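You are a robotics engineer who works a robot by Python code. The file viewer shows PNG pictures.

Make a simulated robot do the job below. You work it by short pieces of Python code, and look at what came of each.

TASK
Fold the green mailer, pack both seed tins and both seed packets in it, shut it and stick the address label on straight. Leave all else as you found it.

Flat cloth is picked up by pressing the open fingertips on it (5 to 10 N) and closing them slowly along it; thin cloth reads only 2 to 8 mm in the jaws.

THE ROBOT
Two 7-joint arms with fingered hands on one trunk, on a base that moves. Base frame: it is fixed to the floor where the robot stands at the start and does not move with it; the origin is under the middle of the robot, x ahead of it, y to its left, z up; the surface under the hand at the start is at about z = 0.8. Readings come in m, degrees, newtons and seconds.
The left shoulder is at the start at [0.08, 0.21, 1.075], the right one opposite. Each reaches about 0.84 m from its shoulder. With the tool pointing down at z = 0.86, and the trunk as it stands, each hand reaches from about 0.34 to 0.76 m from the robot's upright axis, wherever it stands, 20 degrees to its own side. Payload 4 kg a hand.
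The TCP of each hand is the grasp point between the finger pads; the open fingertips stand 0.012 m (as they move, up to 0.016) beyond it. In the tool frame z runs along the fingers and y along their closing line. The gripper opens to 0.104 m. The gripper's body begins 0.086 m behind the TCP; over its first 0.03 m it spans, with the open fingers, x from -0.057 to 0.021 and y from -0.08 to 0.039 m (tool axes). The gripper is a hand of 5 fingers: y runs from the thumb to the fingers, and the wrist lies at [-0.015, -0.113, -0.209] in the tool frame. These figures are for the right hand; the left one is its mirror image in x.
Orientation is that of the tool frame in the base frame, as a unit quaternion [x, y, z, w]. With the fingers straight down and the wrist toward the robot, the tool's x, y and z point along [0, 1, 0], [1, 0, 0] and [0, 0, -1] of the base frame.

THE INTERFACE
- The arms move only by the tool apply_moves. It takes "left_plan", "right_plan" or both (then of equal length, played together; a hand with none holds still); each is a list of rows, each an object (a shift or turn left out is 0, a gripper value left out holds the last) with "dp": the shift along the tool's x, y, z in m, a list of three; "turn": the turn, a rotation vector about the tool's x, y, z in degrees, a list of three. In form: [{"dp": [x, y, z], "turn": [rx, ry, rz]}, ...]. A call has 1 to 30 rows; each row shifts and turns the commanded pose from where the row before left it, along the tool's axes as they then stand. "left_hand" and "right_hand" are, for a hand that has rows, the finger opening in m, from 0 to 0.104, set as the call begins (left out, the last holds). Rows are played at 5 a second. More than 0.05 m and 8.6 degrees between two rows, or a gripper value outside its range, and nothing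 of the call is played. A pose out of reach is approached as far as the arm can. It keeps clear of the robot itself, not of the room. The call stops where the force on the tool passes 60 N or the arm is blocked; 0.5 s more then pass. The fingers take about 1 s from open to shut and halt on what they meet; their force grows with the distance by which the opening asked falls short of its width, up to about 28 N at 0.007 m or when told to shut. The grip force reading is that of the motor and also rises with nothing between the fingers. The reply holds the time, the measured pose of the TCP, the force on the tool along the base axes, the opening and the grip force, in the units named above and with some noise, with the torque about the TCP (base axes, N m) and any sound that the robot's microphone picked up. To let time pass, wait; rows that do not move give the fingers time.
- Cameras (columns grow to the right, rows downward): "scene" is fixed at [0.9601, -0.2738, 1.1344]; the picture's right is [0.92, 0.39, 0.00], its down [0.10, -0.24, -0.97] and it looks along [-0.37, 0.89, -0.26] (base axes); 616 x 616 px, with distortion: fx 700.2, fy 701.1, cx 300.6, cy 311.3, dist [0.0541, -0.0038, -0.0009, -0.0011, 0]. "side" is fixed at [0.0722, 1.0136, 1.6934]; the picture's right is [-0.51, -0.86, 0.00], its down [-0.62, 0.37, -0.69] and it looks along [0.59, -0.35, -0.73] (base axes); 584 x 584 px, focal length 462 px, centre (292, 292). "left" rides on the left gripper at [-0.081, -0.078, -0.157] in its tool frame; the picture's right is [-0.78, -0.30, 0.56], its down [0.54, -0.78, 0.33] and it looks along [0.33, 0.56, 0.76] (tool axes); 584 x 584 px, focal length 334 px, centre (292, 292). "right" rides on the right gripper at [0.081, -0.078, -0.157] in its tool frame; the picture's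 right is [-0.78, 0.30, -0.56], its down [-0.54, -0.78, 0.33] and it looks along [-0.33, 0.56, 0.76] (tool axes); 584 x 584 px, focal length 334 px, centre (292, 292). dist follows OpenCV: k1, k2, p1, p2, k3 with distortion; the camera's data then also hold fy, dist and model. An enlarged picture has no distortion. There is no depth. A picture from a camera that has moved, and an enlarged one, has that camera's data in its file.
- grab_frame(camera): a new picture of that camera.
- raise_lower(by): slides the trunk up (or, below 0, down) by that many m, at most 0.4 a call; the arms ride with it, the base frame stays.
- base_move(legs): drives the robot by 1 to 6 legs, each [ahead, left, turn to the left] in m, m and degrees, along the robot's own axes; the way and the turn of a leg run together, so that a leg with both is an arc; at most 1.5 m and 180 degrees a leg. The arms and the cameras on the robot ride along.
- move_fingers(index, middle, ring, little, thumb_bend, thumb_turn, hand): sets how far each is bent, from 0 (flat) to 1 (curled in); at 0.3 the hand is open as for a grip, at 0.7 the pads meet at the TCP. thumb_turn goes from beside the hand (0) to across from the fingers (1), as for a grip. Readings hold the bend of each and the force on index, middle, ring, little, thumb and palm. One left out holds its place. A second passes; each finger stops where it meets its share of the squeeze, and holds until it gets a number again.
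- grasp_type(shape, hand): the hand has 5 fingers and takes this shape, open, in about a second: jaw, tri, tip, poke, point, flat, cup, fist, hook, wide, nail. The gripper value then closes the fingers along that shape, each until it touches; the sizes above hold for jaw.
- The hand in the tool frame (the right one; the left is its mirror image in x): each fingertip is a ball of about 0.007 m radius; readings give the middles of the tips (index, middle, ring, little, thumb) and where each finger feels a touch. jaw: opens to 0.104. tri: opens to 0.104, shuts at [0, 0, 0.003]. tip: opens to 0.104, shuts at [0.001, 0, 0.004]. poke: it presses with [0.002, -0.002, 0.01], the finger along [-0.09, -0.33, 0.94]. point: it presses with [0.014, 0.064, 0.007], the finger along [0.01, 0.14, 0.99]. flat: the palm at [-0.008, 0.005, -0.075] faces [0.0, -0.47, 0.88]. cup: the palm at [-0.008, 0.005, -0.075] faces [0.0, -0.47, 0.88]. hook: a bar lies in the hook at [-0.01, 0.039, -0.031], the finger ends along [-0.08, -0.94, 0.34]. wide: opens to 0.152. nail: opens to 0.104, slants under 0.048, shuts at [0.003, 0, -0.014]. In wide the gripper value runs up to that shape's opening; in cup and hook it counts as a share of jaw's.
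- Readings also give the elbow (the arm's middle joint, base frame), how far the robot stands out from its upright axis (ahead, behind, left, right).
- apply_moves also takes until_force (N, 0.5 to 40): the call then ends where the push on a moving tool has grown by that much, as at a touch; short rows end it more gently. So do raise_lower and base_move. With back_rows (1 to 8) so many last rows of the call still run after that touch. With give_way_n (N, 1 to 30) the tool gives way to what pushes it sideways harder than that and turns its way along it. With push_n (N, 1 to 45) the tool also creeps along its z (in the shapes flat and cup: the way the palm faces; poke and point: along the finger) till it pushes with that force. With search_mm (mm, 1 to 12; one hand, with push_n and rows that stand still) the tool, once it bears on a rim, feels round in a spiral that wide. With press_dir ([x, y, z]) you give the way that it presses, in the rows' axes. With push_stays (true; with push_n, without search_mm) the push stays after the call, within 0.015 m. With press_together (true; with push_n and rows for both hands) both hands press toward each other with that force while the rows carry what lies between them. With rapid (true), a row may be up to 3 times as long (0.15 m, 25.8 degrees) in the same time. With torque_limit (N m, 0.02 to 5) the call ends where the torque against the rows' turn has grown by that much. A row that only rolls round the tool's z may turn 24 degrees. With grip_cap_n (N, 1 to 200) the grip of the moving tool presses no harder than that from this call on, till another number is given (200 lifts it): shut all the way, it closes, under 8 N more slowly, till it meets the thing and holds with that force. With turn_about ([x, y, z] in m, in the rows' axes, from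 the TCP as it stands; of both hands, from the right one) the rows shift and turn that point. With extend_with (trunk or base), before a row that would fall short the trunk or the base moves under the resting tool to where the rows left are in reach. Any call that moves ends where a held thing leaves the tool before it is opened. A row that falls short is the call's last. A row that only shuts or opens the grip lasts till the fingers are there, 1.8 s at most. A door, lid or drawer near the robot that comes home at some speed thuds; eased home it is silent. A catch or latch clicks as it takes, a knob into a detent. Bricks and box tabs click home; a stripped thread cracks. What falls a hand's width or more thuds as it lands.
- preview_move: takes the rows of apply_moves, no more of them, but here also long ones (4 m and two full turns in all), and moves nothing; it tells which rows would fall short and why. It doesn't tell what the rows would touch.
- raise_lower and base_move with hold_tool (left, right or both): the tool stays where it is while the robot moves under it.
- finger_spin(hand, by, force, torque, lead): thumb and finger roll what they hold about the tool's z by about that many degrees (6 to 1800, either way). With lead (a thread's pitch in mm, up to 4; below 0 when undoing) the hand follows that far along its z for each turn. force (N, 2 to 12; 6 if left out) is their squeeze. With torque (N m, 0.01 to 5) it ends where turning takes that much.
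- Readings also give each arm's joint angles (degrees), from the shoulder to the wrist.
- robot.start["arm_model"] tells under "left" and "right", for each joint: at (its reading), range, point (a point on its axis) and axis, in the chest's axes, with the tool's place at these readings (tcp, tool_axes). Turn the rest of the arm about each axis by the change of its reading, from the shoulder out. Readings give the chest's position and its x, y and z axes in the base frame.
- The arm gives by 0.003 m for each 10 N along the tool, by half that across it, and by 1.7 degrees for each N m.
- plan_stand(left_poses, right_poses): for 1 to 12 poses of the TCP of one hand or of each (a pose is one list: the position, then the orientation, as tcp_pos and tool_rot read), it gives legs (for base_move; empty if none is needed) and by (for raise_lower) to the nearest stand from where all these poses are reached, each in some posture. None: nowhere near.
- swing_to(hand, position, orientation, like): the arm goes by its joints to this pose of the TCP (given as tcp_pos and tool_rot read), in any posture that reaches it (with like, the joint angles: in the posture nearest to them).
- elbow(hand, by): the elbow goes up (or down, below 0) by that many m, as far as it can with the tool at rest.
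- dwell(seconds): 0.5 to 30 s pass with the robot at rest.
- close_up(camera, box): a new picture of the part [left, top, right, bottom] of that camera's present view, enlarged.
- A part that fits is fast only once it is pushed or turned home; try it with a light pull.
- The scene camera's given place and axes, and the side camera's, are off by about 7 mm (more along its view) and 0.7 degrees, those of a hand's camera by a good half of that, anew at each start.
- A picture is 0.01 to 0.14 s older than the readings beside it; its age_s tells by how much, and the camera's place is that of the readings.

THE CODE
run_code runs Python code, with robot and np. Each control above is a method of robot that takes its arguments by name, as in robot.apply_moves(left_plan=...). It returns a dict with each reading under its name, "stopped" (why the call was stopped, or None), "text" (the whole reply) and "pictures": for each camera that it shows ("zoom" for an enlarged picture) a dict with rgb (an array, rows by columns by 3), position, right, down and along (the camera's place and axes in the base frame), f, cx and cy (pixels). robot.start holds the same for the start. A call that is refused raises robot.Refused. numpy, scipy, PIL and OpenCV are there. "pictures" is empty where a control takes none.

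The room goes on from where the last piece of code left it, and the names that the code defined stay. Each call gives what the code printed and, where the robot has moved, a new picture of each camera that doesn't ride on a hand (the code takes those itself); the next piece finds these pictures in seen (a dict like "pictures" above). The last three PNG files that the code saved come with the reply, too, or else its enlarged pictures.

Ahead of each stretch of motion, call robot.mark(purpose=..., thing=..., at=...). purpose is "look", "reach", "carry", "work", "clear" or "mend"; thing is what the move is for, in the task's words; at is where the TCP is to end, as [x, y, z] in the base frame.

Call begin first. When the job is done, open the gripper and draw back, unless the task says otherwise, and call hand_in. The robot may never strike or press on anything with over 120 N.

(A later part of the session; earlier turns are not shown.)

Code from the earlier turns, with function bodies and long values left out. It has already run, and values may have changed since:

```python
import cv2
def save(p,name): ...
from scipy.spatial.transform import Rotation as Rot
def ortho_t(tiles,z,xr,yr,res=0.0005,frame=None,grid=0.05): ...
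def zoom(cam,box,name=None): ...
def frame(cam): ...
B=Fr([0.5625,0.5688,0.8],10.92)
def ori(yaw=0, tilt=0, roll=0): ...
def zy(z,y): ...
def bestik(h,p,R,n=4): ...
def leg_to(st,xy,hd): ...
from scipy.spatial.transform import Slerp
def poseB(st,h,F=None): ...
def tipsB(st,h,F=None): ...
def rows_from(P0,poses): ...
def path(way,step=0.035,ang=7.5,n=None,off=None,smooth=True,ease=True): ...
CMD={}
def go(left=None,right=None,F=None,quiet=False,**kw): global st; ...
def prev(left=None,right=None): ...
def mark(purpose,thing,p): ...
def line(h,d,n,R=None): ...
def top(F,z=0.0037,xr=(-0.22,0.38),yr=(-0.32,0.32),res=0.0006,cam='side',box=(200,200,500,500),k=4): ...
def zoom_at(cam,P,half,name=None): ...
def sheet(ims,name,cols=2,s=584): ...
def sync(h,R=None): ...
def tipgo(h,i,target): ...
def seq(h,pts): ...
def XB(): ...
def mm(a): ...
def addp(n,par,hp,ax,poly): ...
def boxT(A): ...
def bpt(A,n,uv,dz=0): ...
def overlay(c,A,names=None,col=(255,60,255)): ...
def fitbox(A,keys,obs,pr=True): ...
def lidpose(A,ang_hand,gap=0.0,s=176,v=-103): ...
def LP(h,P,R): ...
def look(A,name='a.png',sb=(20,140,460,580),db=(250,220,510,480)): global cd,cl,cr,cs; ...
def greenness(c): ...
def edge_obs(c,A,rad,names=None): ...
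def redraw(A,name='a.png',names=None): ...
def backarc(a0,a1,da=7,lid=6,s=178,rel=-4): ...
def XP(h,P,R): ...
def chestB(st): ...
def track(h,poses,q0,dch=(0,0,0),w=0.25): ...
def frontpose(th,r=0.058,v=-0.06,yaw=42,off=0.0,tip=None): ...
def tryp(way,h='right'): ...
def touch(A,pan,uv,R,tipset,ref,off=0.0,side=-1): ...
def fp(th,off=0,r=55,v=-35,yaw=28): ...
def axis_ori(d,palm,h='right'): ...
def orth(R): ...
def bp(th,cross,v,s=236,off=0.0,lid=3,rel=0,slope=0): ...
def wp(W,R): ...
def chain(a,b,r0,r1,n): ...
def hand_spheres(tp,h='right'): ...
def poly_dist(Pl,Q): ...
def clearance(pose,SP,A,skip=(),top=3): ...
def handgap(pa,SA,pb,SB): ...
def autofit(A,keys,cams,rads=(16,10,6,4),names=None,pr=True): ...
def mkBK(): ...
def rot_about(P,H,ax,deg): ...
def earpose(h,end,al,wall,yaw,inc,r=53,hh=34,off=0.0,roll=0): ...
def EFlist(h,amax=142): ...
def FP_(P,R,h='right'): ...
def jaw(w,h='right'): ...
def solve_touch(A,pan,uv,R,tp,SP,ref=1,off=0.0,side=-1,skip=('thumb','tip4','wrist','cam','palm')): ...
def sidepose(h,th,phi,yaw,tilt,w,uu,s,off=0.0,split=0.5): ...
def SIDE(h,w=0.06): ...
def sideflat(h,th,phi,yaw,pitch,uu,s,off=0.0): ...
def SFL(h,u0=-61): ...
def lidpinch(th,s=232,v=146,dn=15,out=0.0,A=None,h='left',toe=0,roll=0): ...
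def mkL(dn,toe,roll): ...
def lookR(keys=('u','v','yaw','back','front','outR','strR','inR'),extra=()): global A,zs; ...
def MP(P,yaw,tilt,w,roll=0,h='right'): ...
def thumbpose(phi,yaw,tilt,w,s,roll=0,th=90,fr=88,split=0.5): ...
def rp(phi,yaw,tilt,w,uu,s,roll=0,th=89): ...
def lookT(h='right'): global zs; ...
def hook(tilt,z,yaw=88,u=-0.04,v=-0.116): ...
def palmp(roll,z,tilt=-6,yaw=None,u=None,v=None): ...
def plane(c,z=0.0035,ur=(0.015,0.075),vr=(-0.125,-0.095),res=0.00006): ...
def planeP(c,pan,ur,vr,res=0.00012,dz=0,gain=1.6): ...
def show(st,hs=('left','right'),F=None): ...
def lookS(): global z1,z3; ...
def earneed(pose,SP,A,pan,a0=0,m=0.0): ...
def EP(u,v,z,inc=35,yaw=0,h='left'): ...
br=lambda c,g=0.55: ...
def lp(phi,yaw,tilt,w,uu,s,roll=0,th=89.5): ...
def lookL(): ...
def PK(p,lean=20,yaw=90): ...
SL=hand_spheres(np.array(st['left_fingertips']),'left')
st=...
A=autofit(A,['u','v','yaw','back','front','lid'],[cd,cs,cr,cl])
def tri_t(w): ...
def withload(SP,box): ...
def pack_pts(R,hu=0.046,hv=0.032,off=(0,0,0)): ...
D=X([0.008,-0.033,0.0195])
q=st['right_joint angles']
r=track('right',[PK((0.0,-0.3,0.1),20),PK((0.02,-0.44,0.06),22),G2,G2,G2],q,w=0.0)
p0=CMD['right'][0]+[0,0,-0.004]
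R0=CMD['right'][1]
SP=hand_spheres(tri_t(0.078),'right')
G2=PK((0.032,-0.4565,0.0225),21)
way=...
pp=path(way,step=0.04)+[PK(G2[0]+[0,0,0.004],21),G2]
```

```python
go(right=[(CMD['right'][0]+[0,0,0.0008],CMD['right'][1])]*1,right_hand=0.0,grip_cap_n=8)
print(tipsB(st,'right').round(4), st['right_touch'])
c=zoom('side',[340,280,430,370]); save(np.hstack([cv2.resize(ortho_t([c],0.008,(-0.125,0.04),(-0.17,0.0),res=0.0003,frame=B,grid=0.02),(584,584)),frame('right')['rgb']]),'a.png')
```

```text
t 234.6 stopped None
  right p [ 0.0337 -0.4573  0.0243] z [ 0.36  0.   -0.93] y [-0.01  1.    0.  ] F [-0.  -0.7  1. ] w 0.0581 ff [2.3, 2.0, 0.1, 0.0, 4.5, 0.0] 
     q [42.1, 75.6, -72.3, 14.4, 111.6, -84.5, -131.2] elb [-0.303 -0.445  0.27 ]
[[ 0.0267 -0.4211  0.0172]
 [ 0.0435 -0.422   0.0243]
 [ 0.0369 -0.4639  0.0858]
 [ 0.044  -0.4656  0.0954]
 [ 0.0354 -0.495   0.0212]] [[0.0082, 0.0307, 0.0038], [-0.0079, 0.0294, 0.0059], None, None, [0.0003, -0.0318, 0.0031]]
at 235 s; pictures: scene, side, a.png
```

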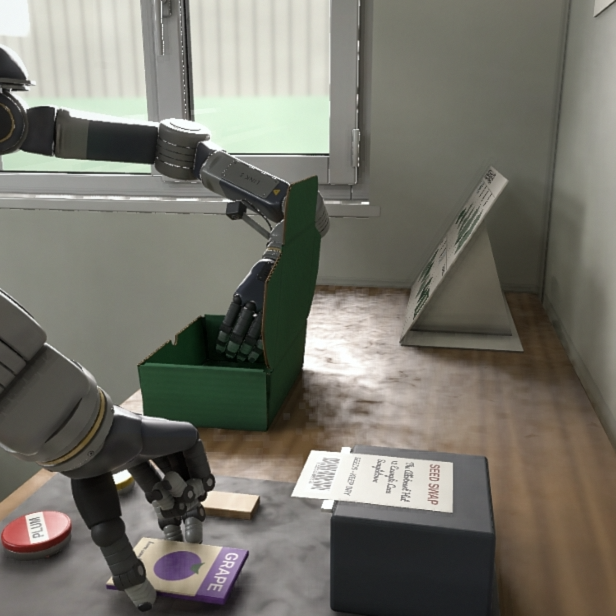

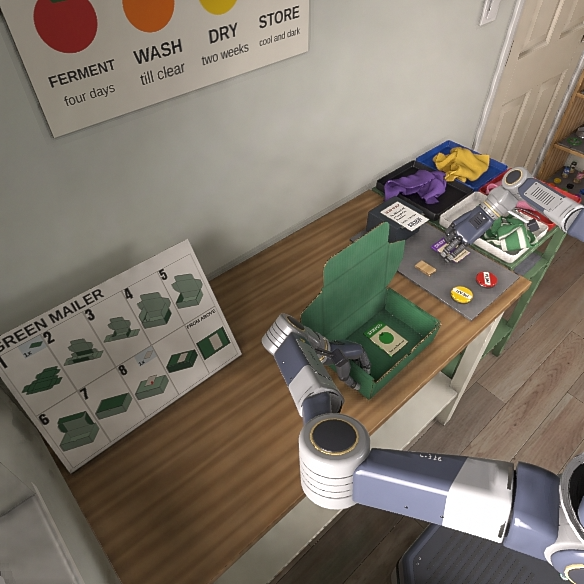

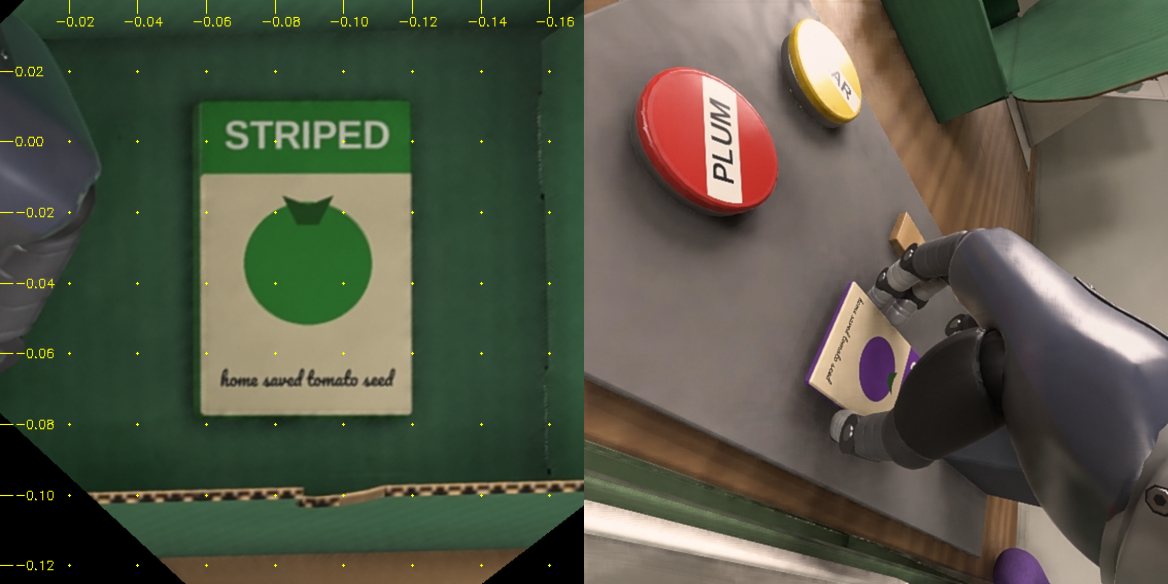

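```python
SP=withload(hand_spheres(np.array(st['right_fingertips']),'right'),pack_pts(CMD['right'][1],off=(0.011,-0.001,0))[:-1])
D=np.array([-0.044,-0.0875,0.0197])
p0=CMD['right'][0]
way=[(p0+[0,0,0.005],CMD['right'][1]),PK((0.022,-0.446,0.06),22),PK((-0.03,-0.33,0.10),22),PK((-0.052,-0.18,0.118),21,90.5),PK(D+[-0.004,-0.004,0.075],21,90.5),PK(D+[0,0,0.012],21,90.5)]
pp=[way[0]]+path(way,step=0.038)+[PK(D+[0,0,0.004],21,90.5),PK(D,21,90.5)]
print([clearance(p,SP,A,top=1)[0] for p in pp])
if prev(right=pp):
    mark('carry','seed packet GRAPE',D)
    go(right=pp); print(tipsB(st,'right').round(4))
look(None,'a.png',sb=(20,240,400,616),db=(320,260,470,410))
```

```text
['tip0-packets -7', 'tip0-packets 12', 'tip0-packets 32', 'tip0-packets 44', 'tip0-packets 54', 'tip0-tins 62', 'load-dustR 69', 'load-dustR 45', 'load-dustR 33', 'tip0-strR 29', 'load-lid 37', 'tip4-strR 29', 'tip4-inR 29', 'load-lid 27', 'load-back 22', 'tip0-base 15', 'tip0-base 7', 'tip0-base 3']
every row is in reach
t 239.1 stopped None
  right p [-0.0462 -0.0873  0.0198] z [ 0.37  0.01 -0.93] y [-0.01  1.    0.01] F [-0.1  0.3  1.1] w 0.0562 ff [5.1, 5.0, 0.0, 0.0, 6.8, 0.0] 
     q [39.8, 68.7, -94.1, 84.6, 86.2, -44.7, -58.9] elb [-0.301 -0.436  0.246]
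[[-0.0518 -0.0516  0.014 ]
 [-0.0369 -0.0551  0.0197]
 [-0.047  -0.0915  0.0905]
 [-0.0382 -0.0942  0.0997]
 [-0.0453 -0.1231  0.0163]]
at 239 s; pictures: scene, side, a.png
```

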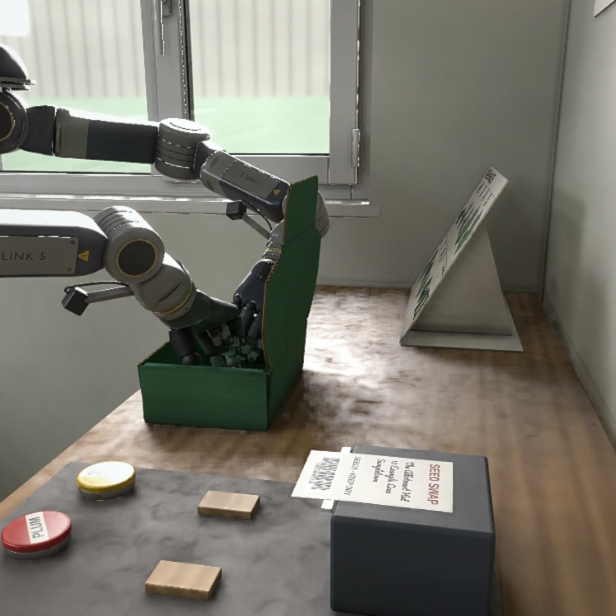

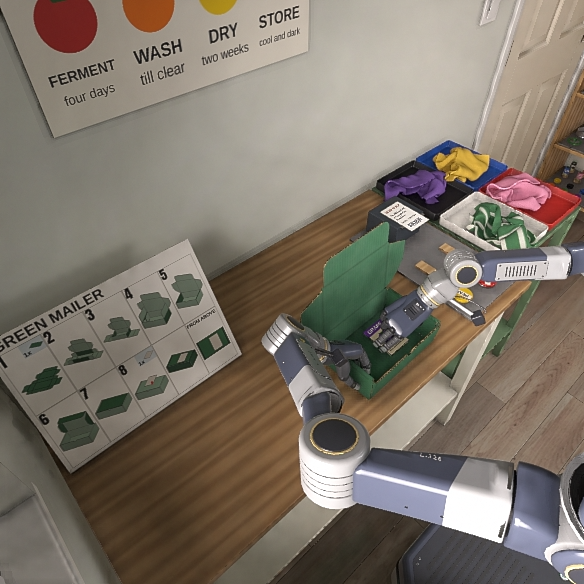

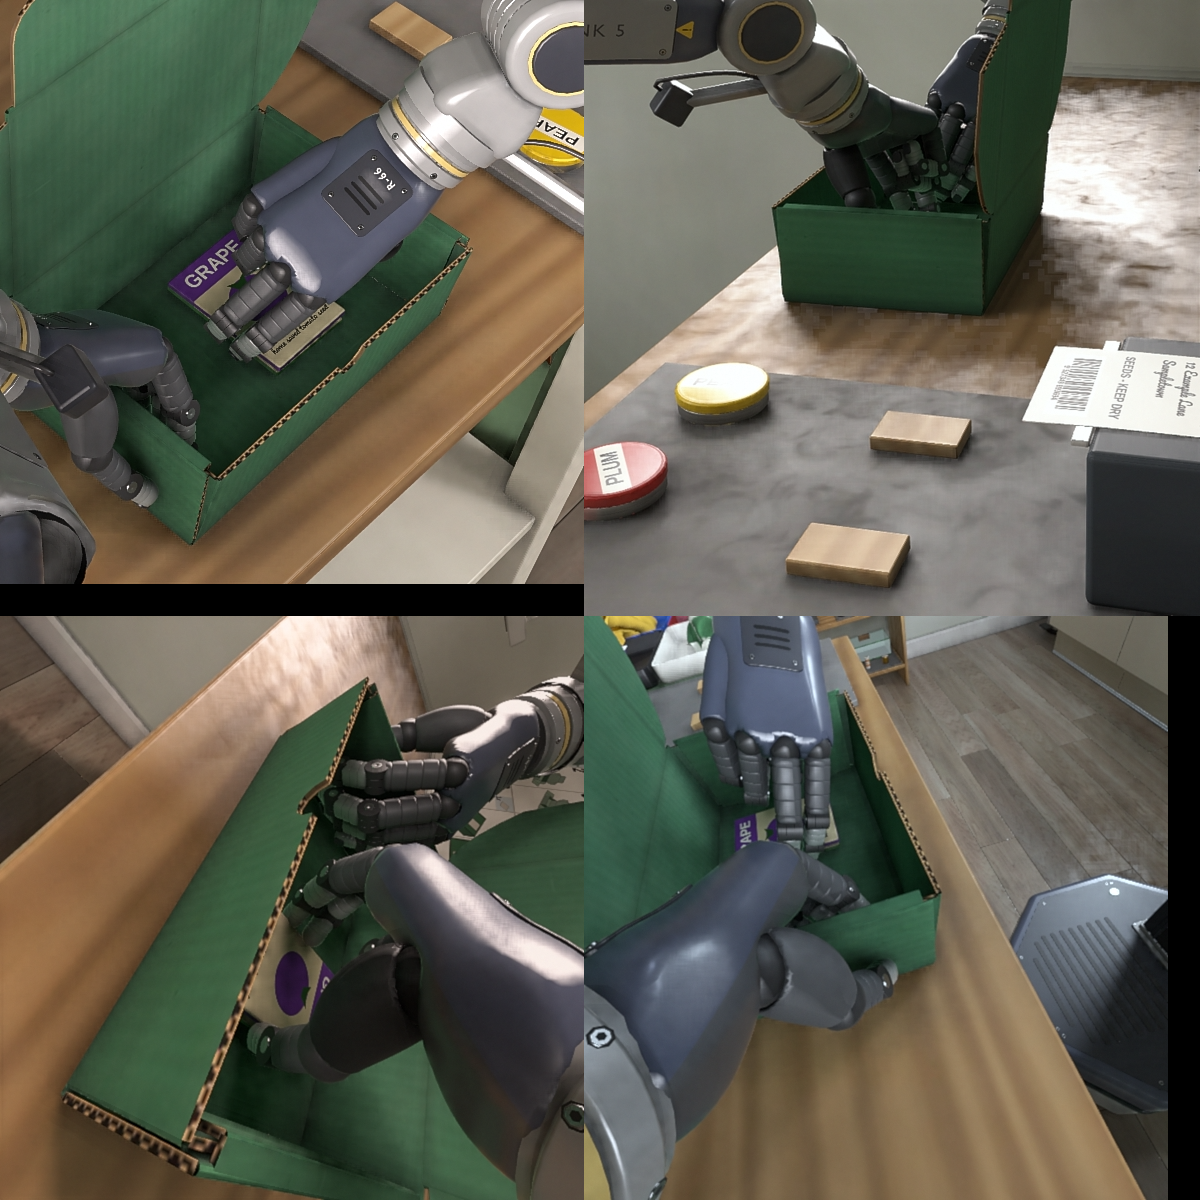

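```python
SP=hand_spheres(tri_t(0.072),'right'); pL=poseB(st,'left')
for yaw in (-10,0,10,20,30):
  for tilt in (0,):
    for D in ([-0.040,-0.024,0.019],[-0.040,-0.088,0.028]):
        P=(np.array(D),ori(yaw,tilt,-3)); print(yaw,tilt,D,clearance(P,SP,A,top=4)[1:],handgap(P,SP,pL,SL), handgap((P[0]+[0,0,0.05],P[1]),SP,pL,SL), handgap((P[0]+[0,0,0.09],P[1]),SP,pL,SL))
print((ori(10,0,-3)@tri_t(0.054).T).T.round(4))
save(np.hstack([cv2.resize(ortho_t([c],0.0225,(-0.13,-0.03),(-0.47,-0.30),res=0.0003,frame=B,grid=0.01),(566,333)) for c in (zoom('side',[435,255,515,335]),zoom('scene',[0,430,150,580]))]),'a.png')
```

```text
-10 0 [-0.04, -0.024, 0.019] ['tip0-table 8', 'prox1-back 9', 'prox1-lid 14'] thumb/palm 26 cam/cam 32 tip4/palm 43
-10 0 [-0.04, -0.088, 0.028] ['prox1-lid 12', 'tip0-base 15', 'tip0-table 17'] cam/palm 61 tip4/prox1 93 tip4/palm 104
0 0 [-0.04, -0.024, 0.019] ['prox1-back 6', 'tip0-table 8', 'prox1-lid 12'] palm/palm 27 tip0/prox3 37 tip4/palm 50
0 0 [-0.04, -0.088, 0.028] ['prox1-lid 9', 'tip0-base 15', 'thumb-front 16'] cam/palm 74 tip0/prox3 98 tip0/palm 108
10 0 [-0.04, -0.024, 0.019] ['tip0-base 6', 'tip0-table 8', 'prox1-lid 11'] palm/palm 24 tip0/prox3 30 tip0/palm 43
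10 0 [-0.04, -0.088, 0.028] ['prox1-lid 9', 'tip0-base 15', 'thumb-front 16'] prox0/prox3 84 tip0/prox3 90 tip0/palm 101
20 0 [-0.04, -0.024, 0.019] ['prox1-back 7', 'tip0-table 8', 'prox1-lid 12'] prox0/prox3 17 tip0/prox3 22 tip0/palm 36
20 0 [-0.04, -0.088, 0.028] ['prox1-lid 10', 'tip0-base 15', 'tip0-table 17'] prox0/prox3 75 tip0/prox3 83 tip0/palm 94
30 0 [-0.04, -0.024, 0.019] ['tip0-table 8', 'prox1-back 10', 'prox1-lid 14'] prox0/prox3 9 tip0/prox3 15 tip0/palm 29
30 0 [-0.04, -0.088, 0.028] ['prox1-lid 13', 'tip0-base 15', 'tip0-table 17'] prox0/prox3 67 tip0/prox3 77 tip0/palm 87
[[ 0.032   0.0137 -0.0046]
 [ 0.0362 -0.0033 -0.0036]
 [-0.0041 -0.023   0.054 ]
 [-0.0021 -0.0353  0.0602]
 [-0.034  -0.0057 -0.0031]]
at 239 s; pictures: a.png
```

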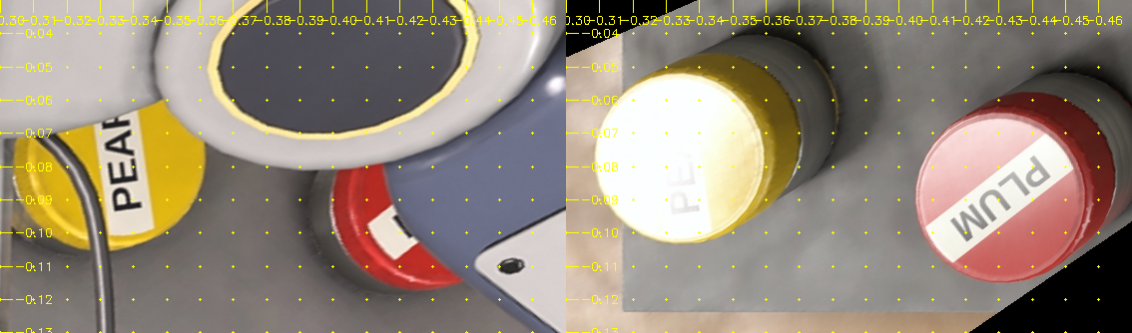

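```python
p0,R0=CMD['right']; RT=ori(10,0,-3)
G=(np.array([-0.0775,-0.3355,0.0205]),RT)
def mixR(Ra,Rb,t): return Slerp([0,1],Rot.from_matrix([Ra,Rb]))(t).as_matrix()
way=[(p0,R0),(p0+[-0.002,0,0.045],R0),(p0+[-0.010,-0.012,0.088],mixR(R0,RT,0.08)),(np.array([-0.075,-0.21,0.115]),mixR(R0,RT,0.5)),(np.array([-0.078,-0.315,0.085]),mixR(R0,RT,0.88)),(G[0]+[0,0,0.016],RT)]
pp=path(way,step=0.04,ang=8)+[(G[0]+[0,0,0.005],RT),G]
SP=hand_spheres(tri_t(0.078),'right')
print([clearance(p,SP,A,top=1)[0] for p in pp])
if prev(right=pp):
    mark('reach','seed tin PEAR',G[0])
    go(right=[(p0,R0)]*2+pp,right_hand=0.078); print(tipsB(st,'right').round(4))
sheet([zoom_at('scene',G[0],70),frame('right'),zoom('side',[320,260,470,410]),frame('left')],'a.png')
```

```text
['thumb-inR 16', 'tip4-inR 21', 'tip4-strR 28', 'tip4-strR 25', 'tip4-strR 29', 'tip4-strR 43', 'tip0-strR 33', 'tip0-strR 32', 'tip0-strR 45', 'tip0-outR 66', 'tip4-tins 62', 'tip4-tins 51', 'tip4-tins 22', 'tip4-tins 4', 'tip4-tins -4', 'tip4-tins -4']
every row is in reach
t 244.0 stopped None
  right p [-0.0768 -0.3367  0.0208] z [ 0.01 -0.04 -1.  ] y [0.98 0.18 0.  ] F [ 0.8  0.1 -0.5] w 0.0805 ff [0.0, 0.0, 0.0, 0.1, 0.0, 0.0] 
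     q [74.7, 68.6, -98.5, 99.7, 51.2, -51.5, 22.8] elb [-0.446 -0.514  0.244]
[[-0.0326 -0.3193  0.0165]
 [-0.029  -0.3378  0.0172]
 [-0.0794 -0.3603  0.0766]
 [-0.0803 -0.371   0.0842]
 [-0.1228 -0.3453  0.0174]]
at 244 s; pictures: scene, side, a.png
```

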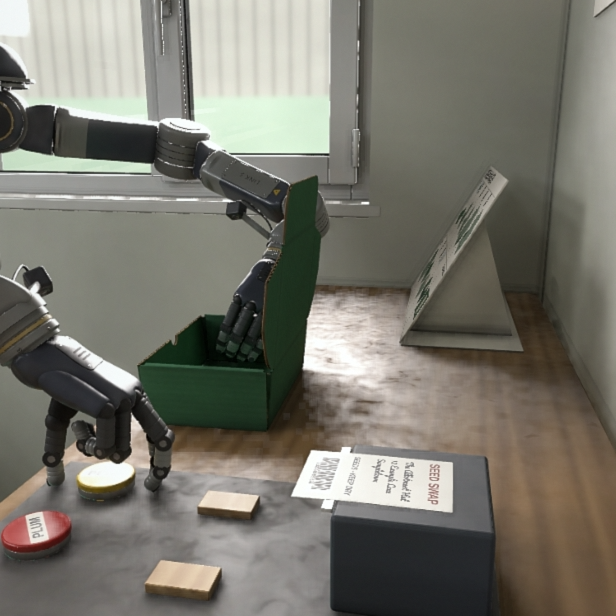

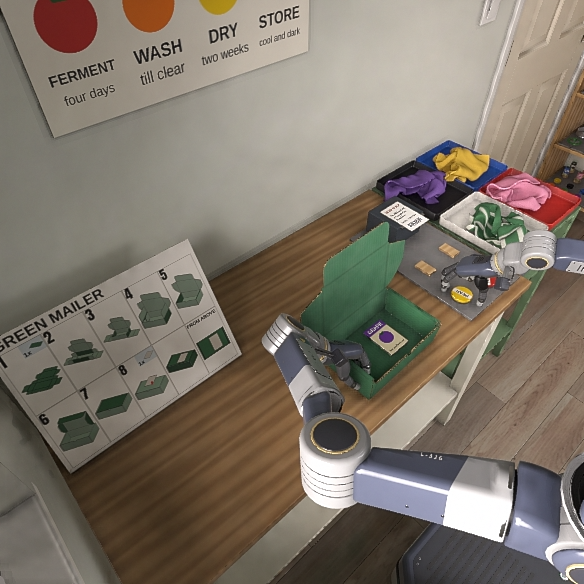

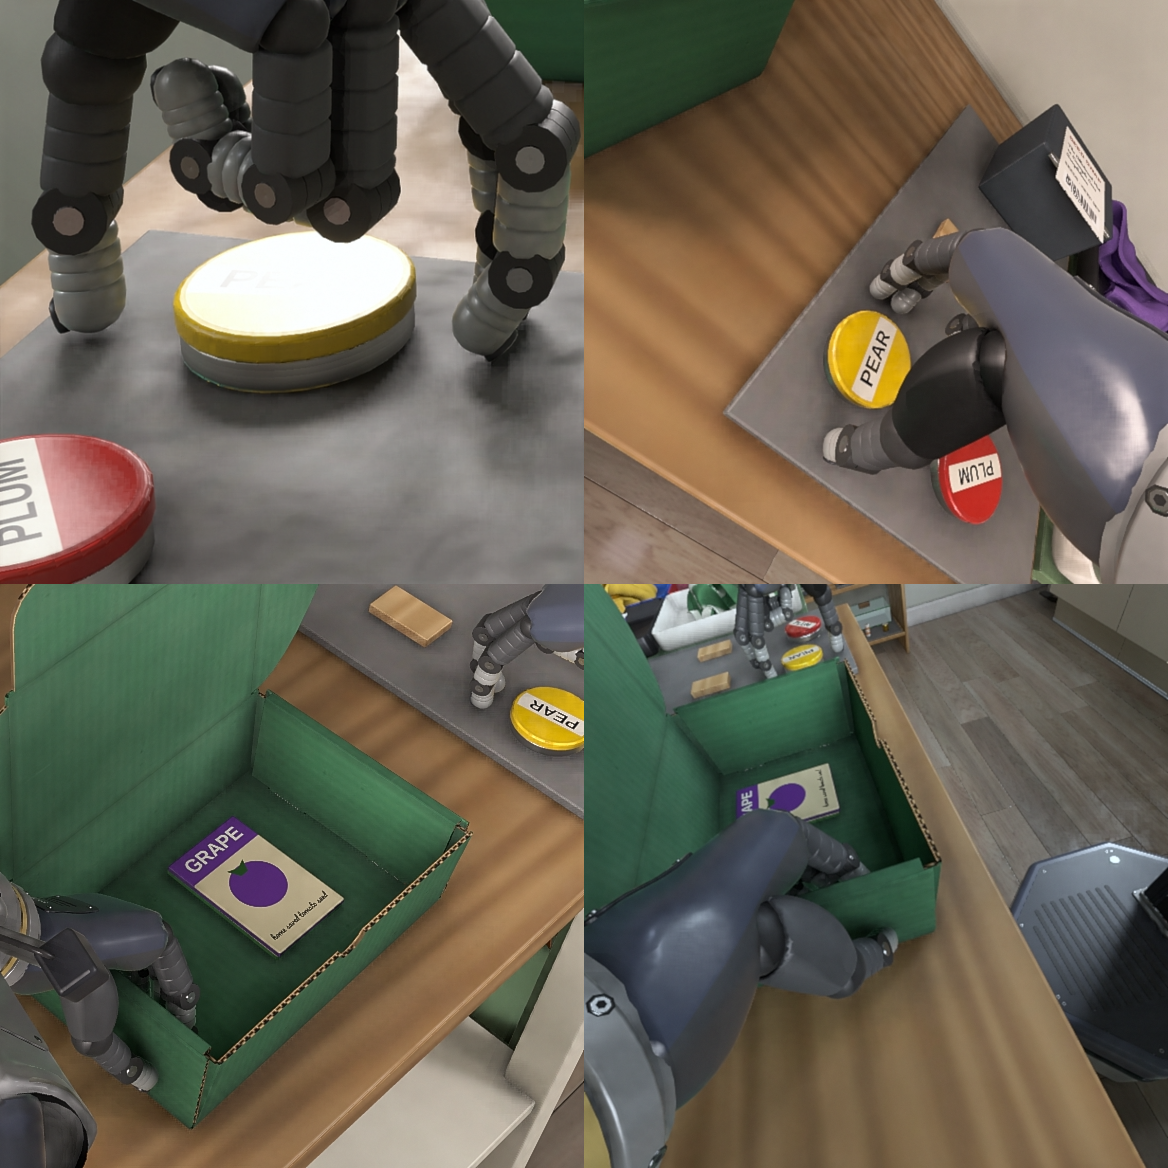

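```python
go(right=[CMD['right']],right_hand=0.0,grip_cap_n=8)
print(tipsB(st,'right').round(4), st['right_touch'])
def tin_pts(R): return np.array([(0.027*np.cos(a),0.027*np.sin(a),z) for a in np.linspace(0,6.28,12) for z in (-0.0125,0)])@R
ff=st['right_finger forces']
if 0.045<st['right_width']<0.058 and ff[4]>2 and ff[0]+ff[1]>2:
    SP=withload(hand_spheres(np.array(st['right_fingertips']),'right'),tin_pts(RT))
    D=np.array([-0.046,-0.024,0.0185]); p0=CMD['right'][0]
    way=[CMD['right'],(p0+[0,0.004,0.045],RT),(np.array([-0.070,-0.25,0.108]),RT),(np.array([-0.058,-0.13,0.116]),RT),(D+[-0.003,-0.010,0.075],RT),(D+[0,0,0.012],RT)]
    pp=path(way,step=0.038)+[(D+[0,0,0.004],RT),(D,RT)]
    print([clearance(p,SP,A,top=1)[0] for p in pp]); print([handgap(p,SP,pL,SL) for p in pp[-6:]])
    if prev(right=pp):
        mark('carry','seed tin PEAR',D); go(right=pp); print(tipsB(st,'right').round(4))
look(None,'a.png',sb=(20,240,400,616),db=(320,260,470,410))
```

```text
t 245.9 stopped None
  right p [-0.0765 -0.3365  0.0213] z [ 0.01 -0.04 -1.  ] y [0.98 0.18 0.  ] F [0.6 0.2 0.7] w 0.0496 ff [1.7, 0.0, 0.0, 0.1, 1.1, 0.1] 
     q [74.7, 68.6, -98.5, 99.7, 51.2, -51.5, 22.8] elb [-0.446 -0.514  0.244]
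  >> ['left_mean force: [-0.95, -0.6, 7.27]', 'right_mean force: [0.39, 0.03, 0.4]']
[[-0.053  -0.3226  0.0179]
 [-0.0481 -0.3412  0.0176]
 [-0.0792 -0.3602  0.077 ]
 [-0.0801 -0.3709  0.0847]
 [-0.1141 -0.3442  0.0179]] [[0.0096, 0.0229, 0.0075], None, None, None, [0.0014, -0.0335, 0.0028]]
at 246 s; pictures: scene, side, a.png
```

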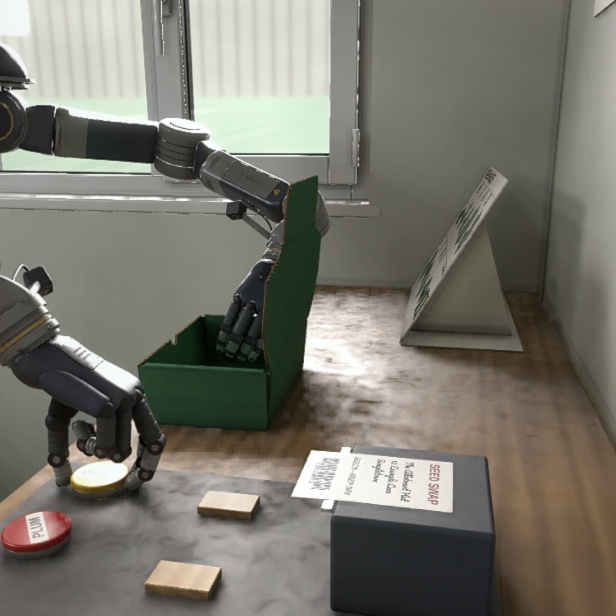

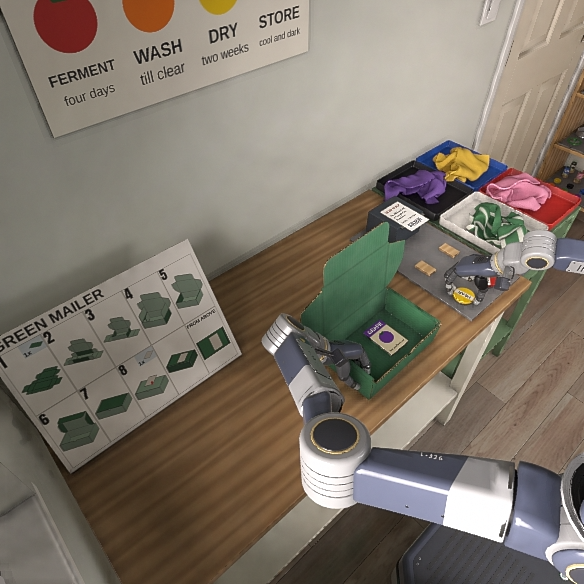

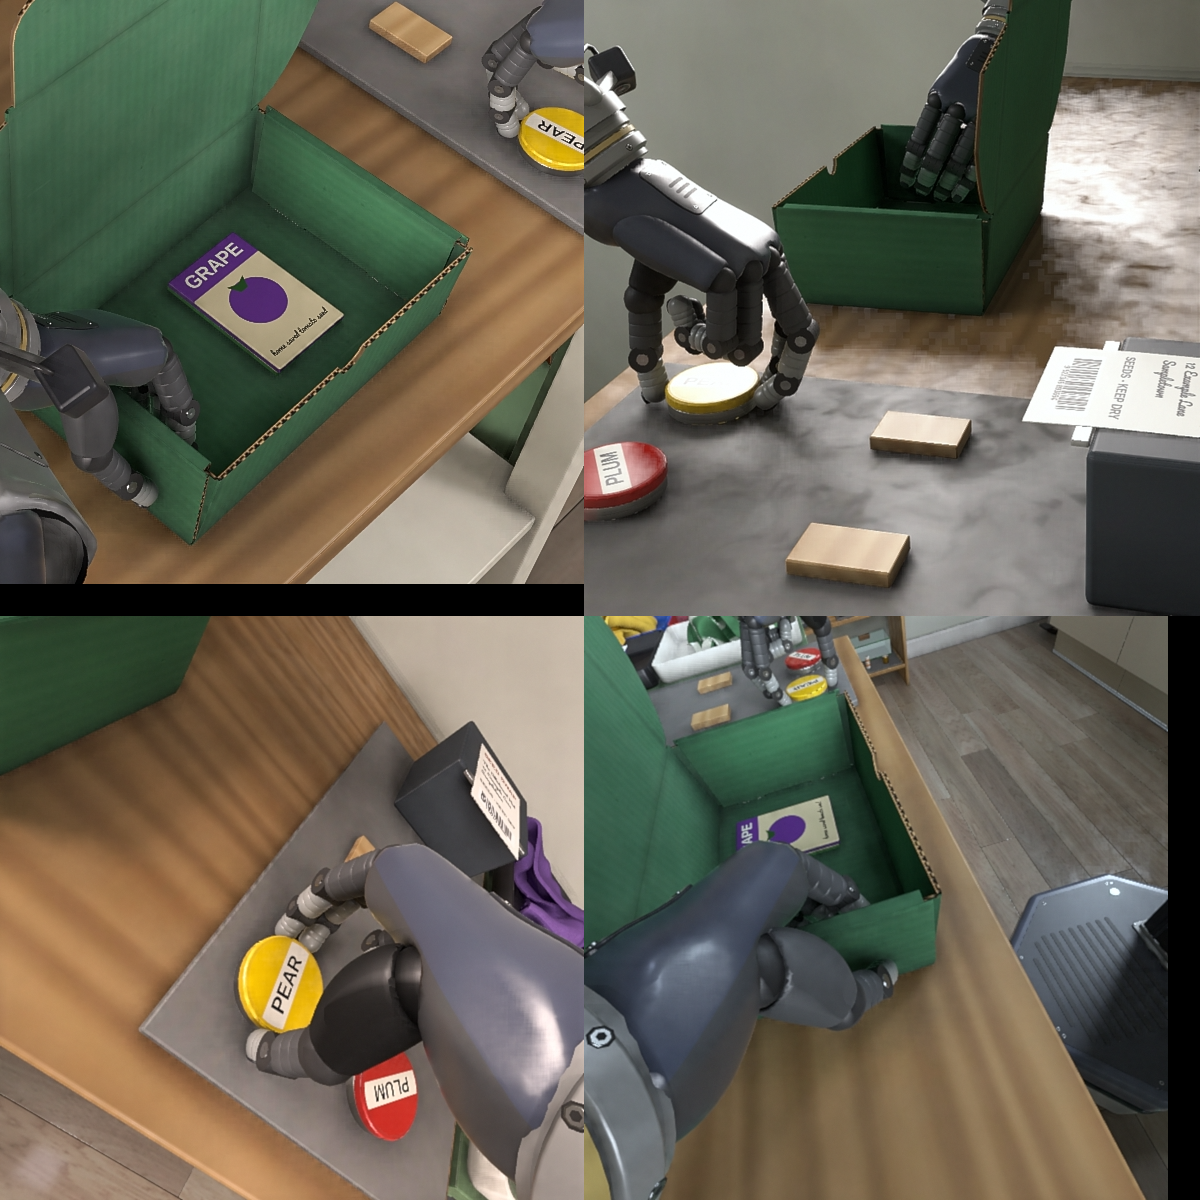

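```python
go(right=line('right',(0,0,0.0005),3))
print(tipsB(st,'right').round(4), st['right_touch'])
ff=st['right_finger forces']
if 0.04<st['right_width']<0.058 and ff[4]>3 and ff[0]+ff[1]>3:
    SP=withload(hand_spheres(np.array(st['right_fingertips']),'right'),tin_pts(RT)+[0,-0.005,0])
    D=np.array([-0.044,-0.024,0.0188]); p0=CMD['right'][0]
    way=[CMD['right'],(p0+[0,0.004,0.045],RT),(np.array([-0.070,-0.25,0.108]),RT),(np.array([-0.056,-0.13,0.116]),RT),(D+[-0.003,-0.010,0.075],RT),(D+[0,0,0.012],RT)]
    pp=path(way,step=0.038)+[(D+[0,0,0.004],RT),(D,RT)]
    print([clearance(p,SP,A,top=1)[0] for p in pp]); print([handgap(p,SP,pL,SL) for p in pp[-6:]])
    if prev(right=pp):
        mark('carry','seed tin PEAR',D); go(right=pp); print(tipsB(st,'right').round(4))
look(None,'a.png',sb=(20,240,400,616),db=(320,260,470,410))
```

```text
t 246.8 stopped None
  right p [-0.078  -0.3376  0.0212] z [ 0.01 -0.04 -1.  ] y [0.98 0.18 0.  ] F [-0.9  0.6  0. ] w 0.0446 ff [4.6, 4.1, 0.0, 0.0, 8.6, 0.0] 
     q [74.7, 68.7, -98.4, 99.6, 51.5, -51.5, 22.6] elb [-0.449 -0.522  0.247]
[[-0.0545 -0.3238  0.0177]
 [-0.0503 -0.341   0.0174]
 [-0.08   -0.3596  0.0846]
 [-0.0802 -0.3716  0.0914]
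 [-0.1145 -0.3444  0.0185]] [[0.0071, 0.0212, 0.0043], [-0.0065, 0.021, 0.0041], None, None, [0.0011, -0.0313, 0.0022]]
['load-tins 7', 'load-tins 35', 'load-tins 55', 'load-outR 64', 'load-strR 36', 'load-strR 24', 'load-strR 26', 'load-strR 30', 'prox1-lid 35', 'prox1-lid 30', 'prox1-lid 26', 'prox1-lid 21', 'load-base 14', 'load-base 6', 'load-base 2']
['load/prox1 43', 'load/prox1 23', 'load/prox1 11', 'load/prox2 16', 'dist0/prox3 21', 'prox0/prox3 20']
every row is in reach
t 250.2 stopped None
  right p [-0.0472 -0.0263  0.0199] z [ 0.01 -0.05 -1.  ] y [0.98 0.18 0.  ] F [-0.6  1.7 -0.4] w 0.0445 ff [4.4, 4.3, 0.0, 0.0, 8.4, 0.0] 
     q [16.7, 69.8, -94.2, 85.9, 34.6, -70.6, 67.9] elb [-0.236 -0.339  0.249]
[[-0.024  -0.0128  0.0164]
 [-0.0202 -0.0299  0.0167]
 [-0.0471 -0.0488  0.087 ]
 [-0.0468 -0.0606  0.0923]
 [-0.0837 -0.0315  0.0176]]
at 250 s; pictures: scene, side, a.png
```

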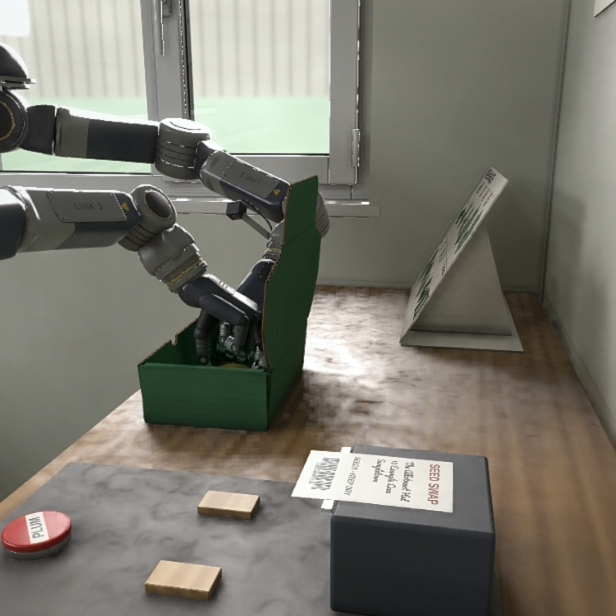

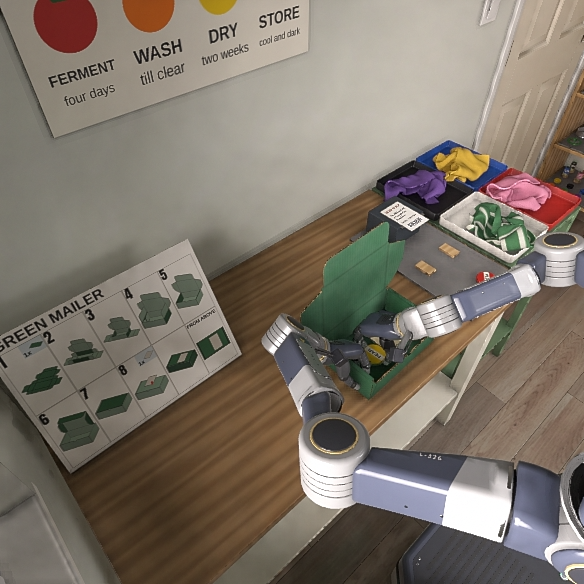

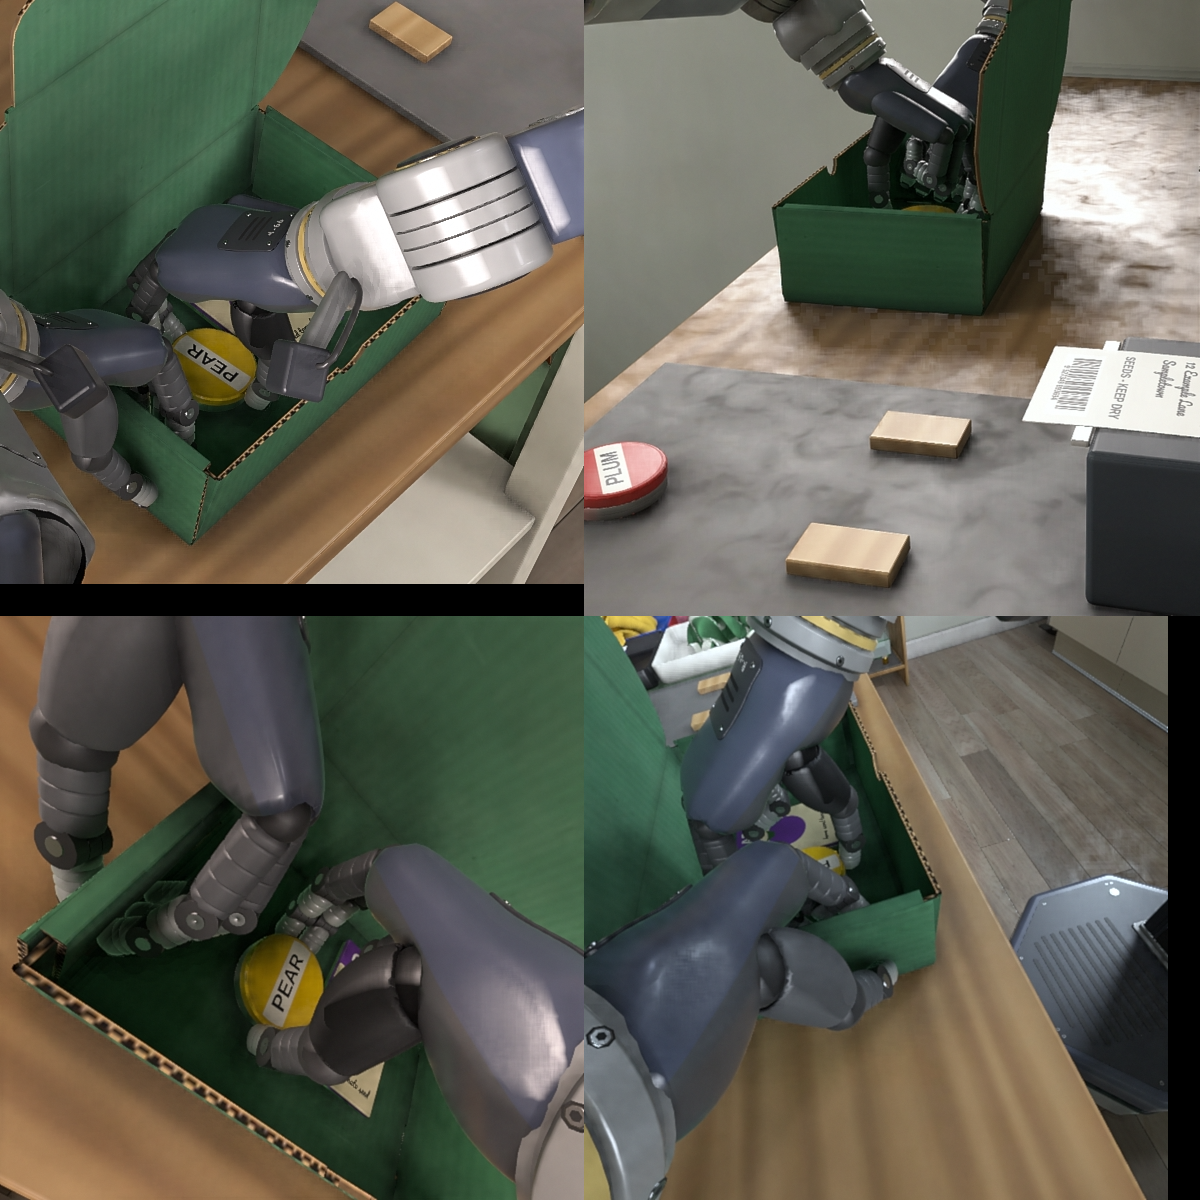

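```python
p0,R0=CMD['right']; p0=p0+[0,0,-0.001]
G=(np.array([-0.086,-0.4305,0.0205]),RT)
way=[(p0,R0),(p0+[-0.002,-0.004,0.05],RT),(p0+[-0.008,-0.03,0.088],RT),(np.array([-0.068,-0.19,0.112]),RT),(np.array([-0.083,-0.39,0.08]),RT),(G[0]+[0,0,0.016],RT)]
pp=path(way,step=0.042,ang=8)+[(G[0]+[0,0,0.005],RT),G]
SP=hand_spheres(tri_t(0.072),'right')
print([clearance(p,SP,A,top=1)[0] for p in pp])
if prev(right=pp):
    mark('reach','seed tin PLUM',G[0])
    go(right=[(p0,R0)]*2+pp,right_hand=0.072); print(tipsB(st,'right').round(4))
sheet([zoom_at('scene',G[0],70),frame('right'),zoom('side',[320,260,470,410]),frame('left')],'a.png')
```

```text
['prox1-lid 12', 'prox1-lid 18', 'prox1-lid 26', 'tip4-front 30', 'tip4-front 30', 'tip1-strR 27', 'tip0-strR 33', 'prox1-dustR 56', 'tip4-tins 73', 'tip0-tins 65', 'tip0-tins 56', 'tip0-tins 45', 'tip0-tins 18', 'tip0-tins 3', 'tip0-tins -4', 'tip0-tins -4']
every row is in reach
t 254.1 stopped None
  right p [-0.0855 -0.4312  0.0198] z [ 0.01 -0.04 -1.  ] y [0.98 0.18 0.  ] F [0.2 0.7 0. ] w 0.0743 ff [0.3, 0.1, 0.1, 0.1, 0.0, 0.1] 
     q [83.8, 69.4, -95.3, 90.8, 67.3, -48.0, -1.2] elb [-0.491 -0.524  0.248]
[[-0.0451 -0.4143  0.0157]
 [-0.0417 -0.4313  0.0163]
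 [-0.0885 -0.454   0.0775]
 [-0.0877 -0.4648  0.083 ]
 [-0.1287 -0.4388  0.0162]]
at 254 s; pictures: scene, side, a.png
```

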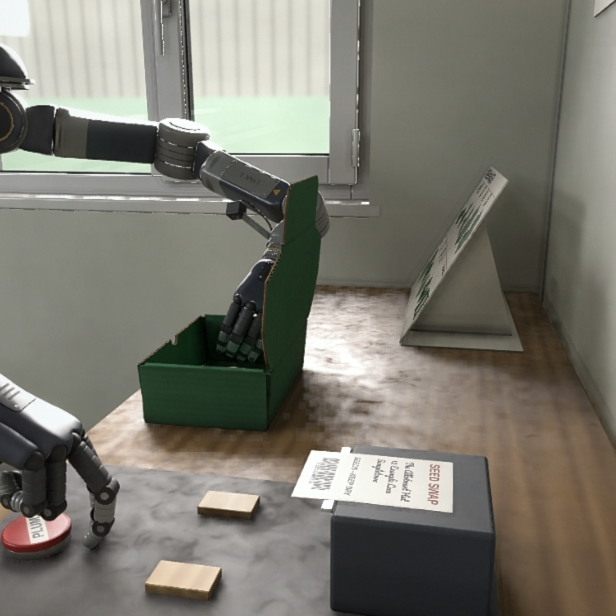

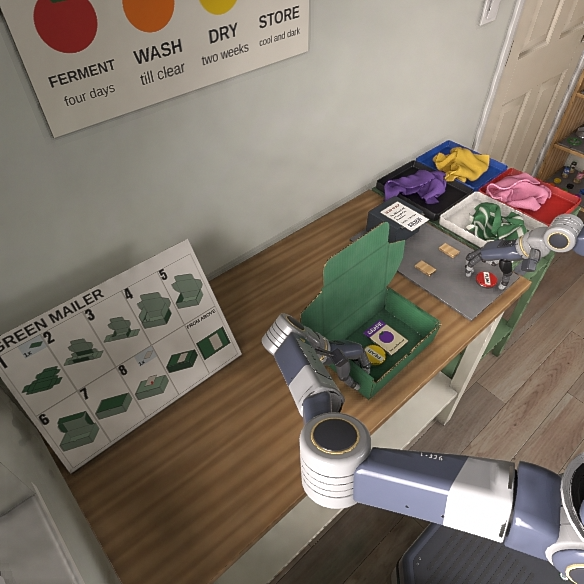

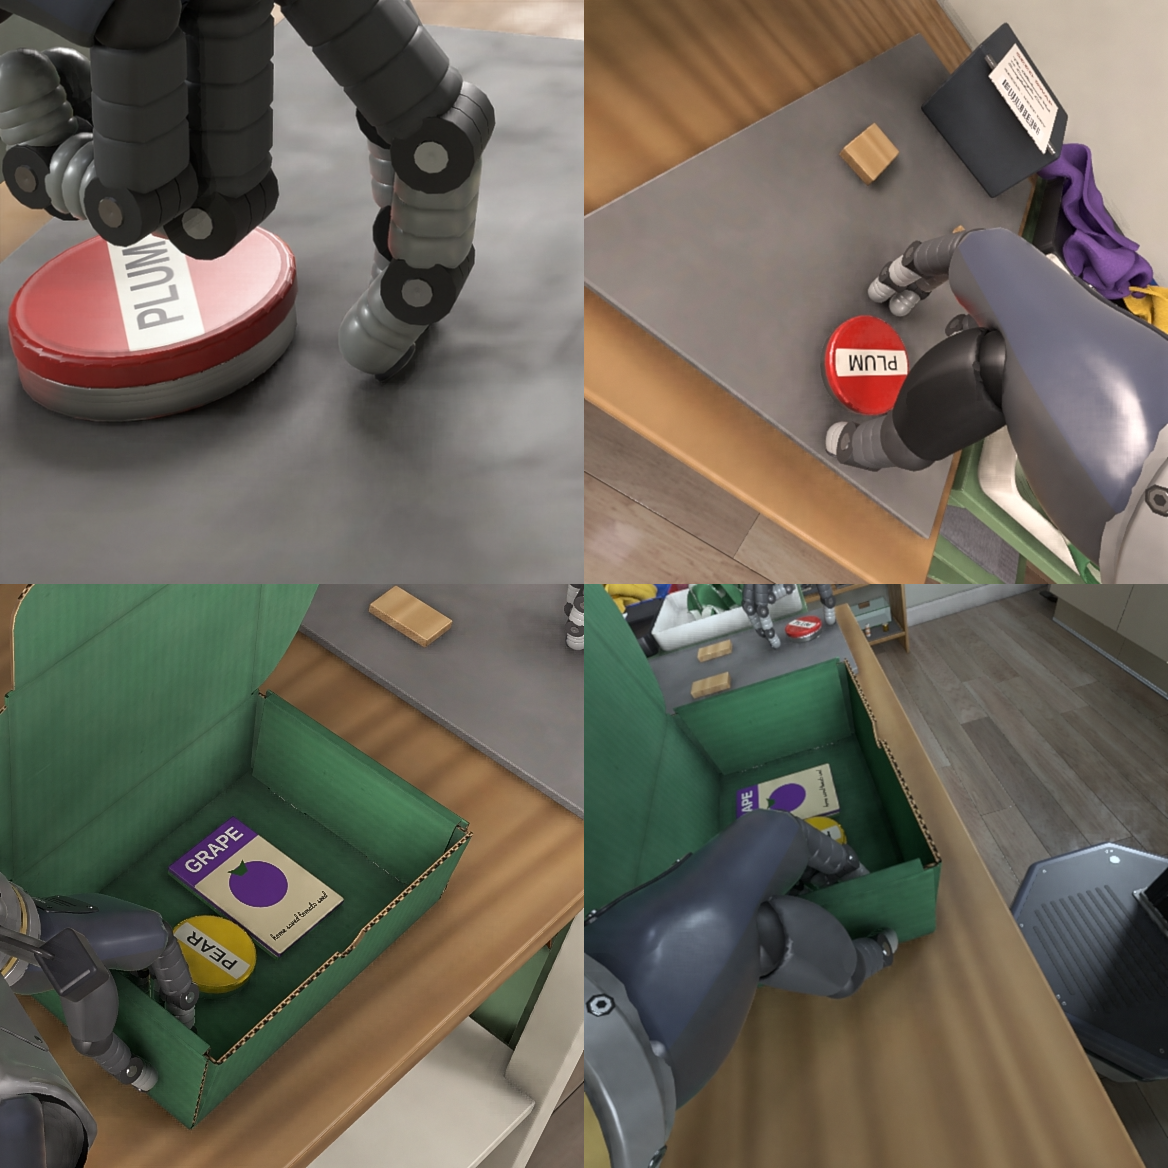

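```python
go(right=[(CMD['right'][0]+[0,0,0.001],RT)],right_hand=0.0,grip_cap_n=9)
ff=st['right_finger forces']
if ff[4]<3: go(right=line('right',(0,0,0.0003),2)); ff=st['right_finger forces']
print(tipsB(st,'right').round(4), st['right_touch'])
if 0.04<st['right_width']<0.058 and ff[4]>3 and ff[0]+ff[1]>3:
    SP=withload(hand_spheres(np.array(st['right_fingertips']),'right'),tin_pts(RT)+[0,-0.005,0])
    D=np.array([-0.042,-0.087,0.028]); p0=CMD['right'][0]
    way=[CMD['right'],(p0+[0,0.006,0.042],RT),(np.array([-0.076,-0.31,0.098]),RT),(np.array([-0.058,-0.18,0.116]),RT),(D+[-0.004,-0.006,0.066],RT),(D+[0,0,0.012],RT)]
    pp=path(way,step=0.038)+[(D+[0,0,0.004],RT),(D,RT)]
    cl_=[clearance(p,SP,A,top=1)[0] for p in pp]; print(cl_)
    if prev(right=pp) and min(int(c.split()[-1]) for c in cl_[2:])>5:
        mark('carry','seed tin PLUM',D); go(right=pp); print(tipsB(st,'right').round(4))
look(None,'a.png',sb=(20,240,400,616),db=(320,260,470,410))
```

```text
t 255.5 stopped None
  right p [-0.0845 -0.4318  0.0218] z [ 0.01 -0.04 -1.  ] y [0.98 0.18 0.  ] F [0.1 0.2 0.2] w 0.0505 ff [0.0, 0.2, 0.1, 0.0, 0.4, 0.0] 
     q [83.7, 69.6, -95.1, 90.9, 67.3, -48.3, -1.0] elb [-0.49  -0.524  0.247]
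t 256.4 stopped None
  right p [-0.0842 -0.4317  0.0216] z [ 0.01 -0.04 -1.  ] y [0.98 0.18 0.  ] F [-0.6 -0.5 -0.3] w 0.0457 ff [4.9, 4.3, 0.1, 0.1, 9.3, 0.0] 
     q [83.6, 69.6, -95.1, 90.9, 67.3, -48.3, -1.0] elb [-0.49  -0.522  0.248]
[[-0.0584 -0.4176  0.017 ]
 [-0.0548 -0.4355  0.0182]
 [-0.0875 -0.455   0.0834]
 [-0.086  -0.4656  0.0908]
 [-0.1181 -0.4381  0.0183]] [[0.0075, 0.0225, 0.0039], [-0.0083, 0.0225, 0.0044], None, None, [0.0003, -0.0294, 0.0033]]
['load-tins 8', 'load-tins 32', 'load-tins 44', 'load-tins 52', 'load-tins 59', 'load-tins 65', 'load-outR 55', 'load-strR 32', 'load-strR 26', 'load-strR 24', 'load-inR 30', 'prox1-lid 26', 'prox1-lid 20', 'prox1-lid 17', 'load-base 15', 'load-base 11']
every row is in reach
t 260.7 stopped None
  right p [-0.0438 -0.0892  0.0297] z [ 0.01 -0.05 -1.  ] y [0.98 0.18 0.  ] F [-0.6 -0.8 -0.4] w 0.0445 ff [5.0, 4.3, 0.1, 0.0, 9.0, 0.0] 
     q [28.9, 70.7, -95.0, 92.7, 36.6, -68.6, 62.1] elb [-0.263 -0.391  0.25 ]
[[-0.018  -0.0752  0.0251]
 [-0.0144 -0.093   0.0264]
 [-0.044  -0.1113  0.0971]
 [-0.0445 -0.1235  0.1023]
 [-0.0777 -0.0956  0.0263]]
at 261 s; pictures: scene, side, a.png
```

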